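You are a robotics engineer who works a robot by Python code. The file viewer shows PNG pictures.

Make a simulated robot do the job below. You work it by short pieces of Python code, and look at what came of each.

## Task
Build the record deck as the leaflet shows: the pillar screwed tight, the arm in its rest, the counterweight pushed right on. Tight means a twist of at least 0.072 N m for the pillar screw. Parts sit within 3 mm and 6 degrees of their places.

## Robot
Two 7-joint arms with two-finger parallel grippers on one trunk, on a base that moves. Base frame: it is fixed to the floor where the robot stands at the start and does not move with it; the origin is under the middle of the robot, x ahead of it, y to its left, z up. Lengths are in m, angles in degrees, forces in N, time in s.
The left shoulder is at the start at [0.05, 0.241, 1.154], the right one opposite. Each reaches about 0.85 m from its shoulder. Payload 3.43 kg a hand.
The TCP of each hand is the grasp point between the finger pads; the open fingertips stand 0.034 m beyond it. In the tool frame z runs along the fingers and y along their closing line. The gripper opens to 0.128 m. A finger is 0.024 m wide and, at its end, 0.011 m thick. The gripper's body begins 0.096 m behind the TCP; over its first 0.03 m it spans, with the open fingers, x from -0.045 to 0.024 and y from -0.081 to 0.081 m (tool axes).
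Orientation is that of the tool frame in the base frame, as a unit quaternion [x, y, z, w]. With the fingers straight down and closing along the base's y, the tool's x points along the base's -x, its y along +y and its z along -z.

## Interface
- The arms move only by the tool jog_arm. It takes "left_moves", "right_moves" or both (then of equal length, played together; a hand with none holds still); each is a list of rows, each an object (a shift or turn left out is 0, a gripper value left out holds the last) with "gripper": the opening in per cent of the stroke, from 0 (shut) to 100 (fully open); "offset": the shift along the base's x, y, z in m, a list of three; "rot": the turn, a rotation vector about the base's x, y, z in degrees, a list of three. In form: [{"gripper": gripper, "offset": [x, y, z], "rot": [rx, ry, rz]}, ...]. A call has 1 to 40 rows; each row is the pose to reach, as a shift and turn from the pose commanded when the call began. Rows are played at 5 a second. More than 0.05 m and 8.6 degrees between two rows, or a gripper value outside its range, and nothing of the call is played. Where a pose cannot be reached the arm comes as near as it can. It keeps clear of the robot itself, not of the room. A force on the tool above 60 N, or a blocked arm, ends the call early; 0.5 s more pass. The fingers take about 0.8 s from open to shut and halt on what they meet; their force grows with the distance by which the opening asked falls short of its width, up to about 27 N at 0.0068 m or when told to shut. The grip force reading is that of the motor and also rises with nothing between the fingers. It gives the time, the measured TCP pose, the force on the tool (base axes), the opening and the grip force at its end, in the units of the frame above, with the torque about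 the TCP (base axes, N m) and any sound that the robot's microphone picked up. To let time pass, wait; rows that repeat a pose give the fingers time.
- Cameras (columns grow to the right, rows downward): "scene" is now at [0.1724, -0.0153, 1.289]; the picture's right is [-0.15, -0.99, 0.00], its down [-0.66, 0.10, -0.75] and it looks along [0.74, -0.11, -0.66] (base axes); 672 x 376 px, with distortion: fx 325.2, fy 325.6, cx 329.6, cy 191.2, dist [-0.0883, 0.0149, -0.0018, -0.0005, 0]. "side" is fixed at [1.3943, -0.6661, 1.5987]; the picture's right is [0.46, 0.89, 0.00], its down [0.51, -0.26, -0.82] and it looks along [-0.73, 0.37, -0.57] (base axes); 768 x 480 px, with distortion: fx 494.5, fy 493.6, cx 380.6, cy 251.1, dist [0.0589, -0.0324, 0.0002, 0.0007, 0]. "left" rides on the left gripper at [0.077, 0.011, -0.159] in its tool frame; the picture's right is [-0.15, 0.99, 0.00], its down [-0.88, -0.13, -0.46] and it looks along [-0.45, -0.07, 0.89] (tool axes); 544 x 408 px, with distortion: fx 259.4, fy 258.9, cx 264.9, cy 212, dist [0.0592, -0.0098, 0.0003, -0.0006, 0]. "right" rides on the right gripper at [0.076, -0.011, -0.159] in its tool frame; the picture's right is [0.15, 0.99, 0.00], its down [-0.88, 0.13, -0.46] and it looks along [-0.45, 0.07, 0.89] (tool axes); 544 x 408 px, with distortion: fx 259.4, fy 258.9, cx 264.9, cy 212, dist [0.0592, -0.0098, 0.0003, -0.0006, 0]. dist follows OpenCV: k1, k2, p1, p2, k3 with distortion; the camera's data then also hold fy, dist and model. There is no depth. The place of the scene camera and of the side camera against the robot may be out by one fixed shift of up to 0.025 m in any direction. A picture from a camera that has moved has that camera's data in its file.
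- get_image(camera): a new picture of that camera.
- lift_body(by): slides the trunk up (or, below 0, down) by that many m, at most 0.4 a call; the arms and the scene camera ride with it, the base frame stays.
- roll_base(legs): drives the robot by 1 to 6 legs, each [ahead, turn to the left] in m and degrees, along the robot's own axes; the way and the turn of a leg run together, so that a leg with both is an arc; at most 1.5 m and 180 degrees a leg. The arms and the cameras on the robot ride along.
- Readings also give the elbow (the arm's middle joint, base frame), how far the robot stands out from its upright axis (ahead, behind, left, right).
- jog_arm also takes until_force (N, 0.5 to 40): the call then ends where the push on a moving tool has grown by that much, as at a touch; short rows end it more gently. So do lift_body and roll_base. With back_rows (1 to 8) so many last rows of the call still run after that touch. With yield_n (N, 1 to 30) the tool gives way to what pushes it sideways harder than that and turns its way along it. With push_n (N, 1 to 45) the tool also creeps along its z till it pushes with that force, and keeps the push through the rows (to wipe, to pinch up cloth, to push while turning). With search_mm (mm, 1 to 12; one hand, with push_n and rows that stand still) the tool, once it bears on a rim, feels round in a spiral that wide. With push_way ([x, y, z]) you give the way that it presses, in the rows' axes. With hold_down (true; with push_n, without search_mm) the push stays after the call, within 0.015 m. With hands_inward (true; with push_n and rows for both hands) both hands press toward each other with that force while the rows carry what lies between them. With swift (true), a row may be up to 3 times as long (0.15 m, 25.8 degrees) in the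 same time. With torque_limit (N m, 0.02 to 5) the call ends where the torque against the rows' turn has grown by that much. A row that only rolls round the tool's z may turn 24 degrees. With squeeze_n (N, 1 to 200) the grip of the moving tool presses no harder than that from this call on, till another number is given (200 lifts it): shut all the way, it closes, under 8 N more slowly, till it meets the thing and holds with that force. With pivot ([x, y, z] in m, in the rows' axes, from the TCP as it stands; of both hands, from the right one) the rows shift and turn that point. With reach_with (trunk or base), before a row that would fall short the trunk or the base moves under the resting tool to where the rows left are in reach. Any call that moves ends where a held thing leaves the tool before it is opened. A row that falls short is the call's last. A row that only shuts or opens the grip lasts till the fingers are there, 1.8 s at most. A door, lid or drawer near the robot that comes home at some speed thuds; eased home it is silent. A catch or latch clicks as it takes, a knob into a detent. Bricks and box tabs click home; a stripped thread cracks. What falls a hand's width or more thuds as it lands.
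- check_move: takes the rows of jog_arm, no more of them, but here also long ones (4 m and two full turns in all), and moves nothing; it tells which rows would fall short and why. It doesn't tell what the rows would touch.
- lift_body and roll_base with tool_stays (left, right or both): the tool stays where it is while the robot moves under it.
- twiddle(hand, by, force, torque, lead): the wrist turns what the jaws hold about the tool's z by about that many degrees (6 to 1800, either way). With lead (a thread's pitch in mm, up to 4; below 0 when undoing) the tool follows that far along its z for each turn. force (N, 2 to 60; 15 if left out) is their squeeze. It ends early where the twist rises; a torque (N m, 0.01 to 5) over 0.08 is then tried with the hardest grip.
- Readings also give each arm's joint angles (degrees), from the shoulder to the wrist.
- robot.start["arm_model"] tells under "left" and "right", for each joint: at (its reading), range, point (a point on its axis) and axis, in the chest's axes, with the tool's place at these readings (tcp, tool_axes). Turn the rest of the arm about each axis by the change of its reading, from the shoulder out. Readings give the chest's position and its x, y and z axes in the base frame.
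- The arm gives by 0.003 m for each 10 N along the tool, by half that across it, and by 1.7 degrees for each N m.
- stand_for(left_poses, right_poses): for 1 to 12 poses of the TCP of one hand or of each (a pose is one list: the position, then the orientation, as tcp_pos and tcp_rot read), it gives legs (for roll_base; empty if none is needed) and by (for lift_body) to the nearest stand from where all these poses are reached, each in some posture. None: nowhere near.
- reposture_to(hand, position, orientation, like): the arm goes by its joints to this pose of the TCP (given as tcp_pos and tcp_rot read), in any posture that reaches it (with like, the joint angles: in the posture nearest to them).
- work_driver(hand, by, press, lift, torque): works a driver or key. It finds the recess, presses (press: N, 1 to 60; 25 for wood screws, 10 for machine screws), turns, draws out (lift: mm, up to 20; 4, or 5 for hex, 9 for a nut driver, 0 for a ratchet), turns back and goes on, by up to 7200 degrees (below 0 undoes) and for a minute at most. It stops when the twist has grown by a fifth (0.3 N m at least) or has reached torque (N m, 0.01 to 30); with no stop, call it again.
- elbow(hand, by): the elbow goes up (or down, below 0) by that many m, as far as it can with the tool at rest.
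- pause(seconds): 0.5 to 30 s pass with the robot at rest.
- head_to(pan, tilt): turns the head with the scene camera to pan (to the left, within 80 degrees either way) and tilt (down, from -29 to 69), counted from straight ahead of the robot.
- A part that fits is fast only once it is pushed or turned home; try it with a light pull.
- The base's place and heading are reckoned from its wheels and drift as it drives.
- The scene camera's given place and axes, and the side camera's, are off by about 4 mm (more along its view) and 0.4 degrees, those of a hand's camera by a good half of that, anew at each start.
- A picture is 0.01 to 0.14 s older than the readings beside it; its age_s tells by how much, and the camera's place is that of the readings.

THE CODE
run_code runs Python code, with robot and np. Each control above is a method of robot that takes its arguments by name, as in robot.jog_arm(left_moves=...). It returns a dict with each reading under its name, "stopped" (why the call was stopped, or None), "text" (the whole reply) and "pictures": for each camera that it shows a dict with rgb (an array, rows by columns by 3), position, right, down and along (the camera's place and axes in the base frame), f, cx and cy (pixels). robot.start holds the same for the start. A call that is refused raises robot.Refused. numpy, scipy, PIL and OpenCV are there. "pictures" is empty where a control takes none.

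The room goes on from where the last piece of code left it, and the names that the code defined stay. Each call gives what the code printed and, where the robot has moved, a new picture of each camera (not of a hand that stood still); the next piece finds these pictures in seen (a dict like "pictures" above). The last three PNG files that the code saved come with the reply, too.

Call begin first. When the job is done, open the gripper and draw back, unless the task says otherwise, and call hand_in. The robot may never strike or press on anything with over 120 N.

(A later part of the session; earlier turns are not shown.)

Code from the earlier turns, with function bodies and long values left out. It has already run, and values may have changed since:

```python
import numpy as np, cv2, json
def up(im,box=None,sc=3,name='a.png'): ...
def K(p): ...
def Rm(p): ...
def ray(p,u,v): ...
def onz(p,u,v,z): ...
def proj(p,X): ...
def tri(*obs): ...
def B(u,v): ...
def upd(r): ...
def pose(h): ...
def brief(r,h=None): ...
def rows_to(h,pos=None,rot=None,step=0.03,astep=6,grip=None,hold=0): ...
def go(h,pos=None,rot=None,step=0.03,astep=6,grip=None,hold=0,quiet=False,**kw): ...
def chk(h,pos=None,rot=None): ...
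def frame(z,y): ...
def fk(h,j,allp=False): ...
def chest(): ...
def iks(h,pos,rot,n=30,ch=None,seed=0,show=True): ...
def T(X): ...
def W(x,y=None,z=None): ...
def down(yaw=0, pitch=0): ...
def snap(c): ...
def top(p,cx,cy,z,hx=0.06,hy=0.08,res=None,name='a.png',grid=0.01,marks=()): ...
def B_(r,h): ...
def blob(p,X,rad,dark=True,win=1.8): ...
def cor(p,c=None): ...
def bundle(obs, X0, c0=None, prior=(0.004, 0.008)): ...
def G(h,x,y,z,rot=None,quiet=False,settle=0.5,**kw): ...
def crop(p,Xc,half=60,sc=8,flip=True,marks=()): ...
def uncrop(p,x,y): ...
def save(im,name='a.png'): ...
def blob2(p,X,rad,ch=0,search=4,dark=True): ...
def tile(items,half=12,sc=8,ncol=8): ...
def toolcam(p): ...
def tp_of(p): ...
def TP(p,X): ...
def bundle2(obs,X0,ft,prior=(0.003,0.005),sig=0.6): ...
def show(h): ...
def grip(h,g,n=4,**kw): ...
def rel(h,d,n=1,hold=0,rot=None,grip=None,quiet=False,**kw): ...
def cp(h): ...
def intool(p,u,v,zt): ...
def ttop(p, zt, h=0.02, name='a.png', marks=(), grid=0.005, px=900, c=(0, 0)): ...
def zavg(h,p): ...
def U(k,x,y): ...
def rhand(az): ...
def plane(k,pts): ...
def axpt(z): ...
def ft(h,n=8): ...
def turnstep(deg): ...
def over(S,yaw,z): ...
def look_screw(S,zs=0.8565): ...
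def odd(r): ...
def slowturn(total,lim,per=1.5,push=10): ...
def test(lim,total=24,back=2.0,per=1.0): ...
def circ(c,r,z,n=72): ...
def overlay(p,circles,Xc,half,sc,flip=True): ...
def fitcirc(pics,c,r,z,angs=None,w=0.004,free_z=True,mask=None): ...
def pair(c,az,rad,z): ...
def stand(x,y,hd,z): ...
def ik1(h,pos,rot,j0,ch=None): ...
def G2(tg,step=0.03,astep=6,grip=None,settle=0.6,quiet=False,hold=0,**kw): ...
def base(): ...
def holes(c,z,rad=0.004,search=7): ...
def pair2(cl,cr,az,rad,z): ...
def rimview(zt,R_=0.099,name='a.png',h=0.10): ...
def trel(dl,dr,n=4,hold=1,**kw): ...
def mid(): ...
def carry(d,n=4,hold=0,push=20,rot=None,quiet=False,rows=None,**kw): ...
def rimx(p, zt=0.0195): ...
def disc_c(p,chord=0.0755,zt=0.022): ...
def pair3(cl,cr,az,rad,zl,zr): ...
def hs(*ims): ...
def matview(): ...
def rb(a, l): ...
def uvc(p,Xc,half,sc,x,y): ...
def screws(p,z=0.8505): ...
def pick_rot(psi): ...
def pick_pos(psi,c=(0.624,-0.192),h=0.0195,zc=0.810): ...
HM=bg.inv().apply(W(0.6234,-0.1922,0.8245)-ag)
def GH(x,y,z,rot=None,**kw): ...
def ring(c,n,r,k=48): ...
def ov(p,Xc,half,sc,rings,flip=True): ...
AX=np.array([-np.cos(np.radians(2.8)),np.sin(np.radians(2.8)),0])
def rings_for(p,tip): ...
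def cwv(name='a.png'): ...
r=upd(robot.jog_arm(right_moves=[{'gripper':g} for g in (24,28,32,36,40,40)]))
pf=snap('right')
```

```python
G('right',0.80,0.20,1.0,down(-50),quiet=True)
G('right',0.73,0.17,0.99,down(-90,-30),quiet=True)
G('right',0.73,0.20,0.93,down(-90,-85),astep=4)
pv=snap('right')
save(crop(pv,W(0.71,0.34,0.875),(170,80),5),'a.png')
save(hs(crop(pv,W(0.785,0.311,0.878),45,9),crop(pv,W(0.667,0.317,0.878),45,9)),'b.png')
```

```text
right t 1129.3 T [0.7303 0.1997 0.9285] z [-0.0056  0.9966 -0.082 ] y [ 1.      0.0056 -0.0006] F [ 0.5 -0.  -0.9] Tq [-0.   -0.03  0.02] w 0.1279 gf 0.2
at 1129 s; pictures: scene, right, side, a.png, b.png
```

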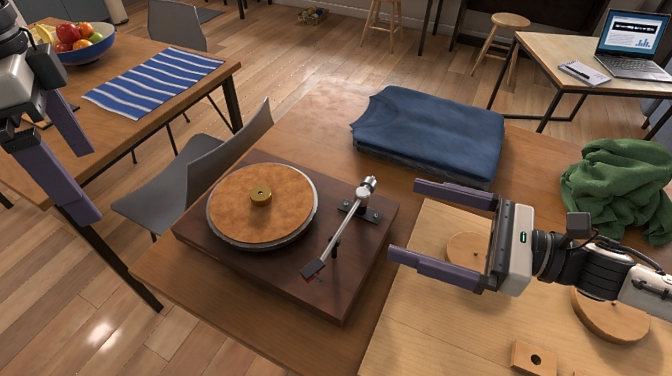

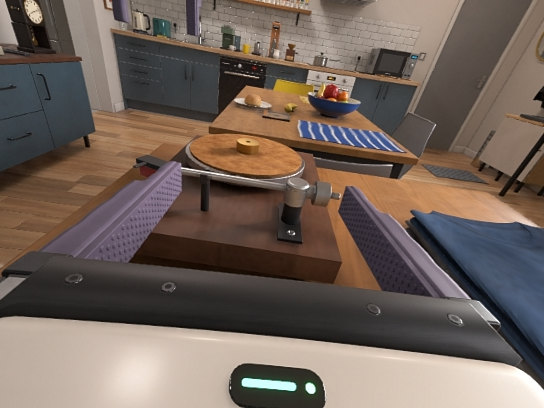

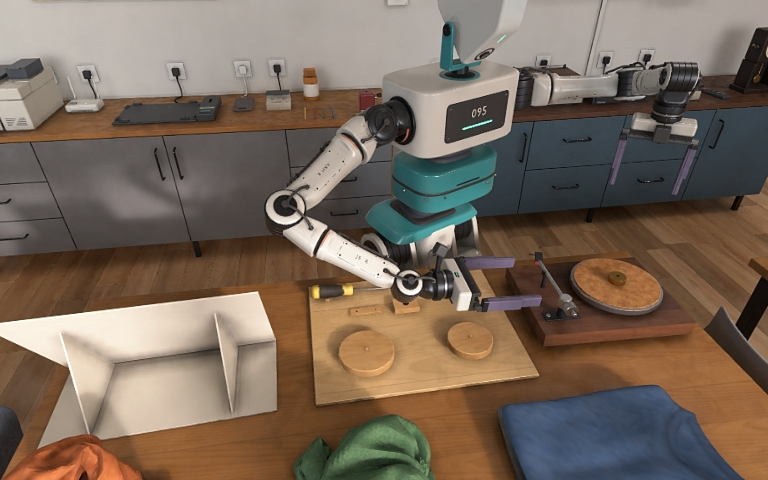

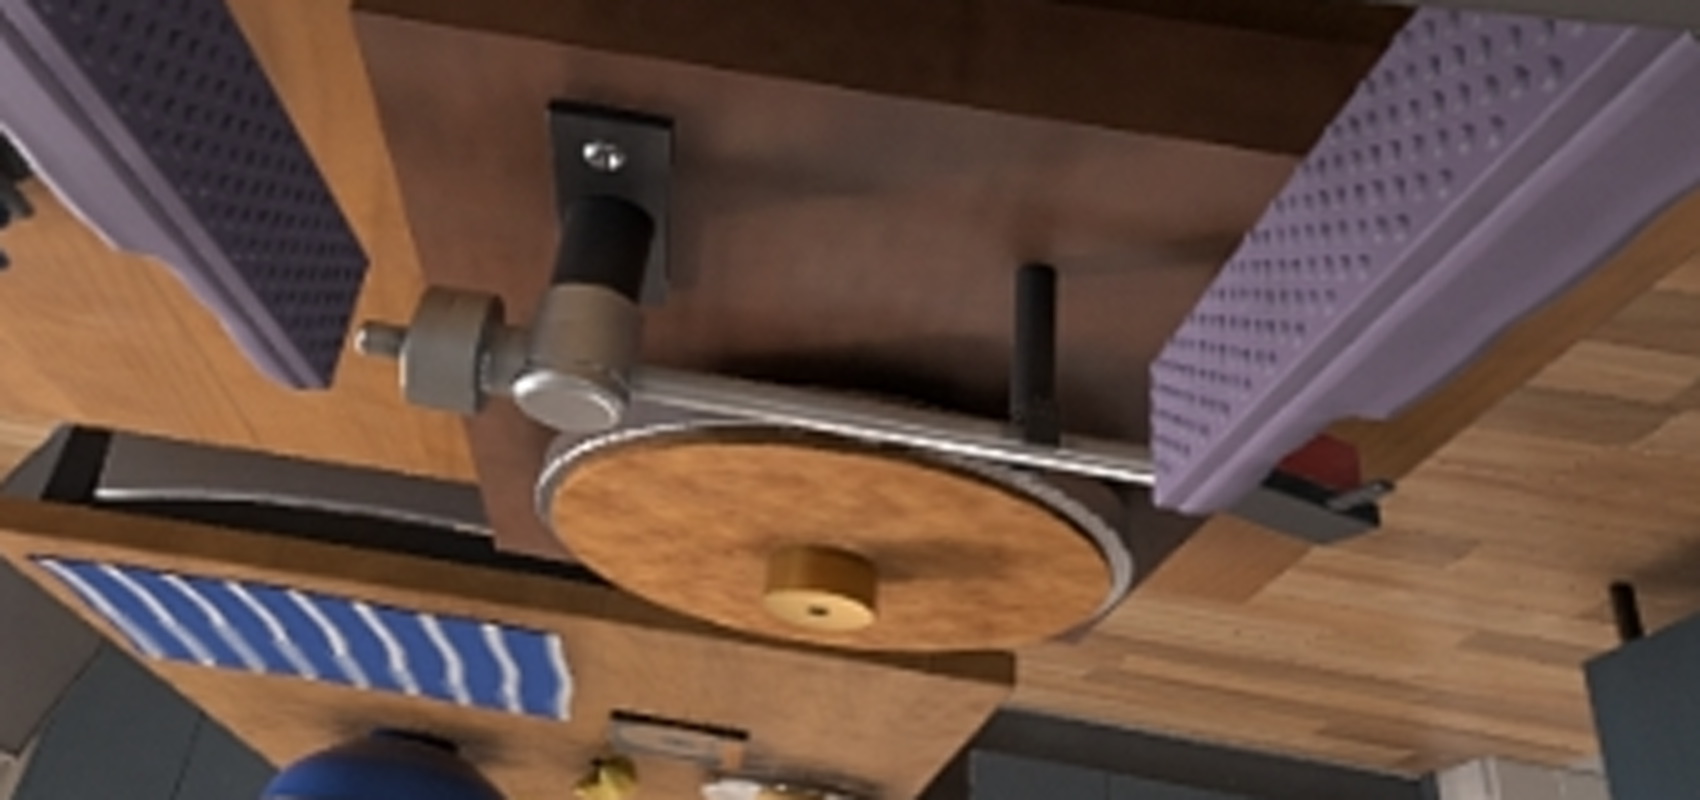

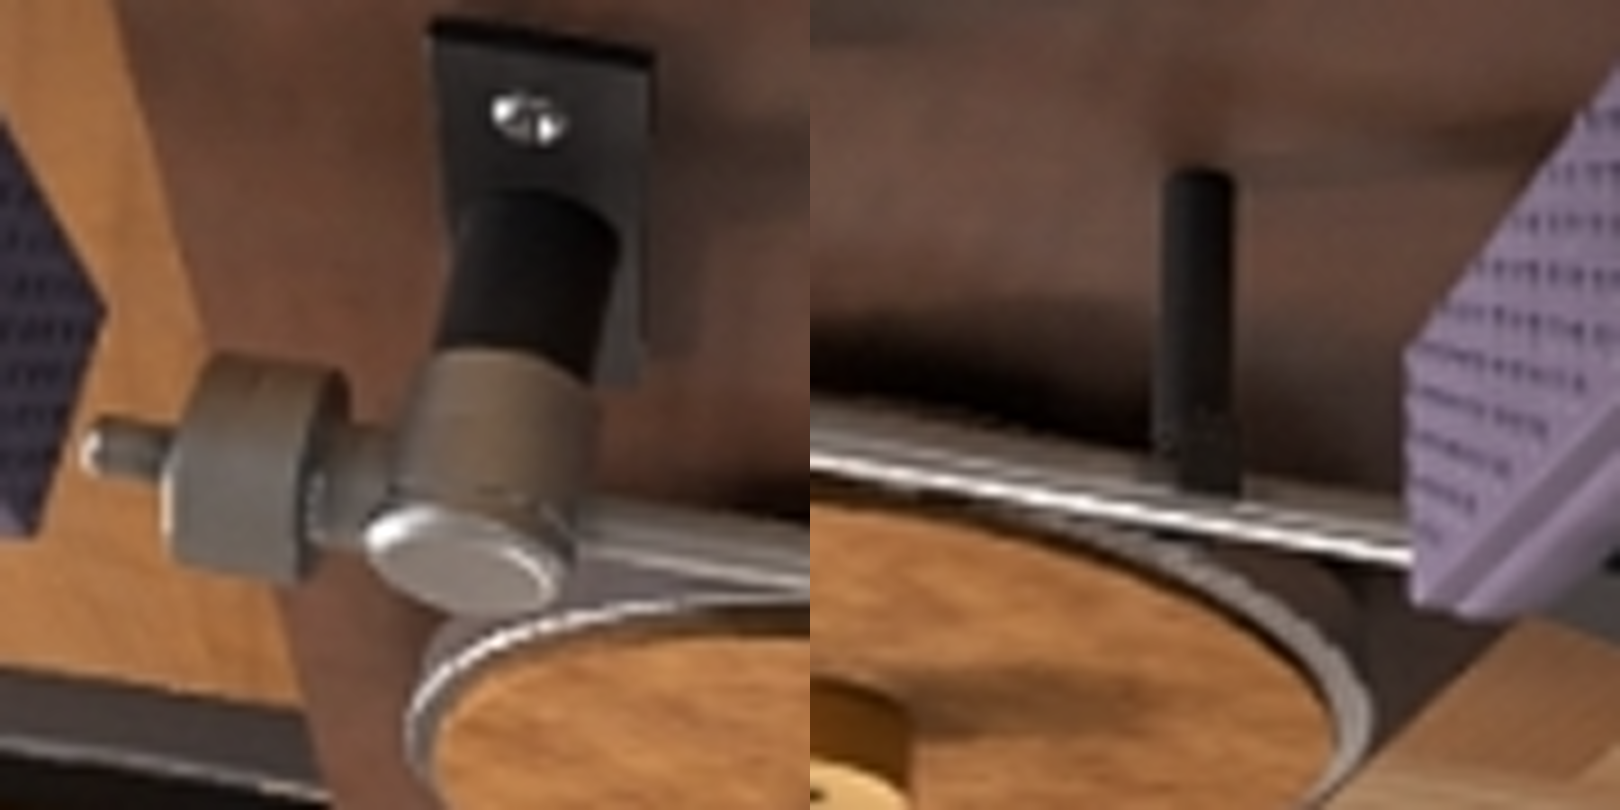

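```python
line=np.array([W(*(np.array([0.8205,0.3095,0.8903])+AX*s_)) for s_ in np.arange(0,0.2,0.002)])
save(ov(pv,W(0.71,0.32,0.88),(150,50),6,[line],flip=False),'a.png')
G('right',0.73,0.17,1.0,down(-90,-30),quiet=True,astep=4)
G('right',0.72,0.22,1.0,down(-30),quiet=True)
G('right',0.72,0.33,0.99,down(-2.8),quiet=True)
pf=snap('right')
save(hs(top(cor(pf),0.70,0.32,0.89,0.13,0.06,res=0.26/1000,name=None,grid=0),top(cor(pf),0.667,0.317,0.89,0.02,0.02,res=0.04/1000,name=None,grid=0.005)),'b.png')
hd=base()[2]
G('right',*rb(0.42,-0.24),1.08,down(hd-20),quiet=True)
G('left',*rb(0.40,0.26),1.10,down(hd-20),quiet=True)
upd(robot.pause(seconds=3));show('left');show('right')
```

```text
left t 1145.9 T [0.5158 0.5567 1.0997] z [ 0.0016  0.0024 -1.    ] y [-0.0895  0.996   0.0022] F [ 0.7 -0.3  0.9] Tq [0.01 0.01 0.02] w 0.128 gf 0.0
right t 1145.9 T [0.7452 0.1079 1.0829] z [ 0.0059  0.0012 -1.    ] y [-0.0836  0.9965  0.0007] F [-0.4 -0.3  0. ] Tq [-0.02 -0.02 -0.02] w 0.1279 gf 0.0
at 1146 s; pictures: scene, right, left, side, a.png, b.png
```

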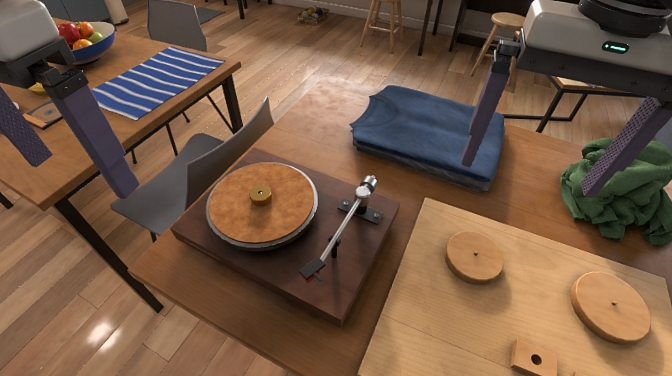

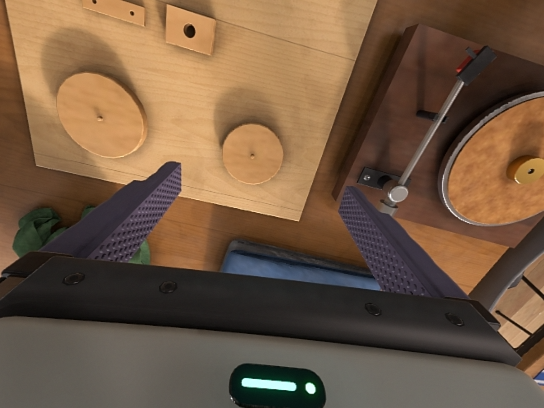

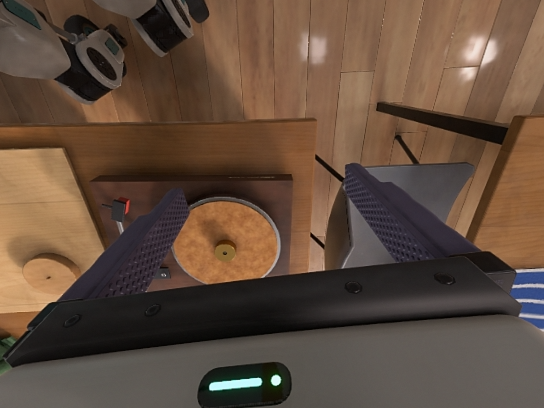

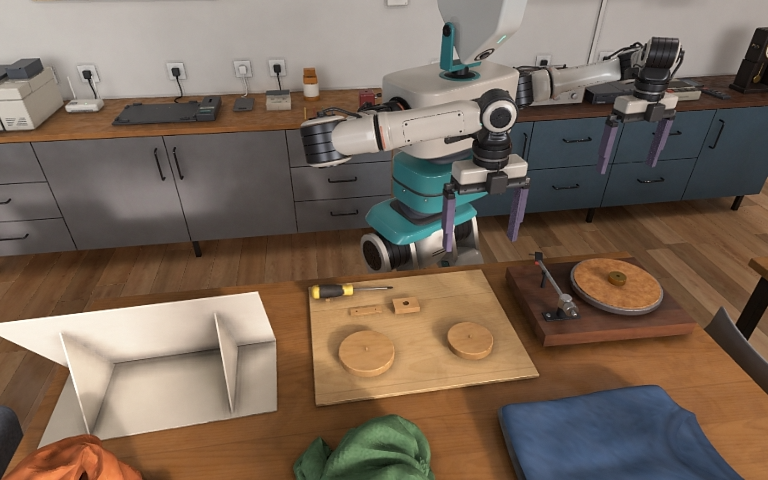

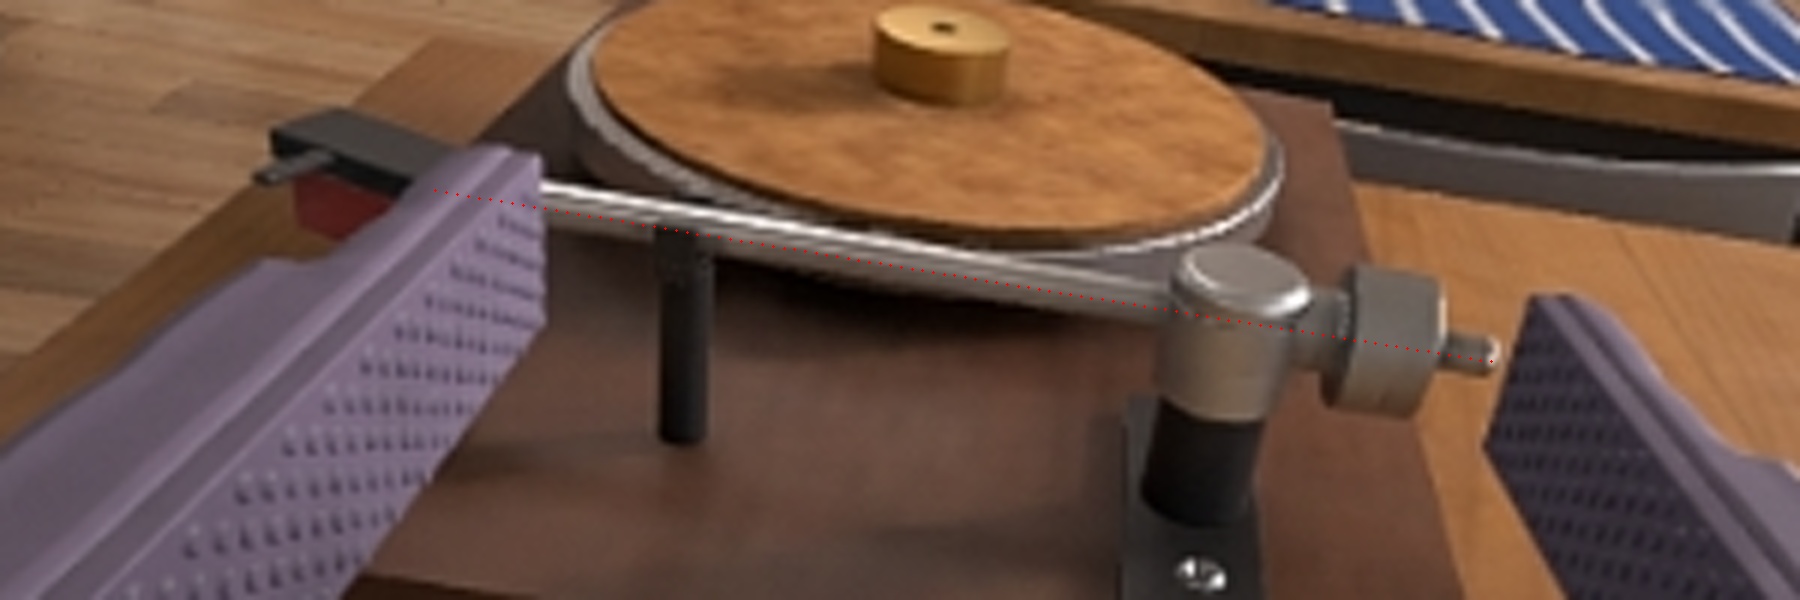

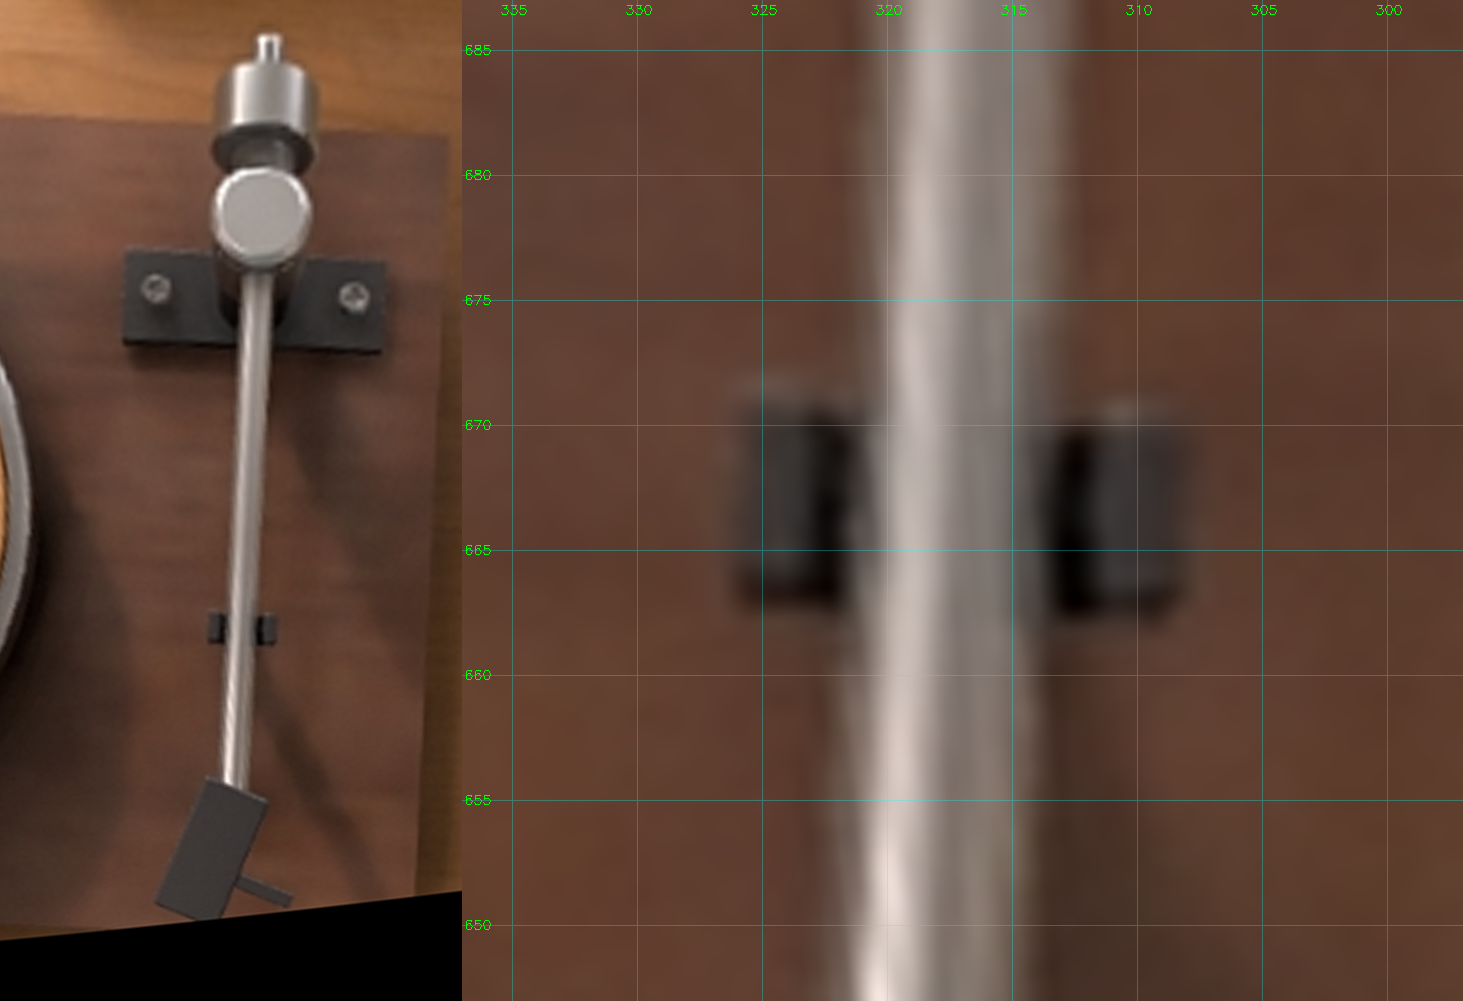

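Request:
hand_in()

```text
Handed in.
```

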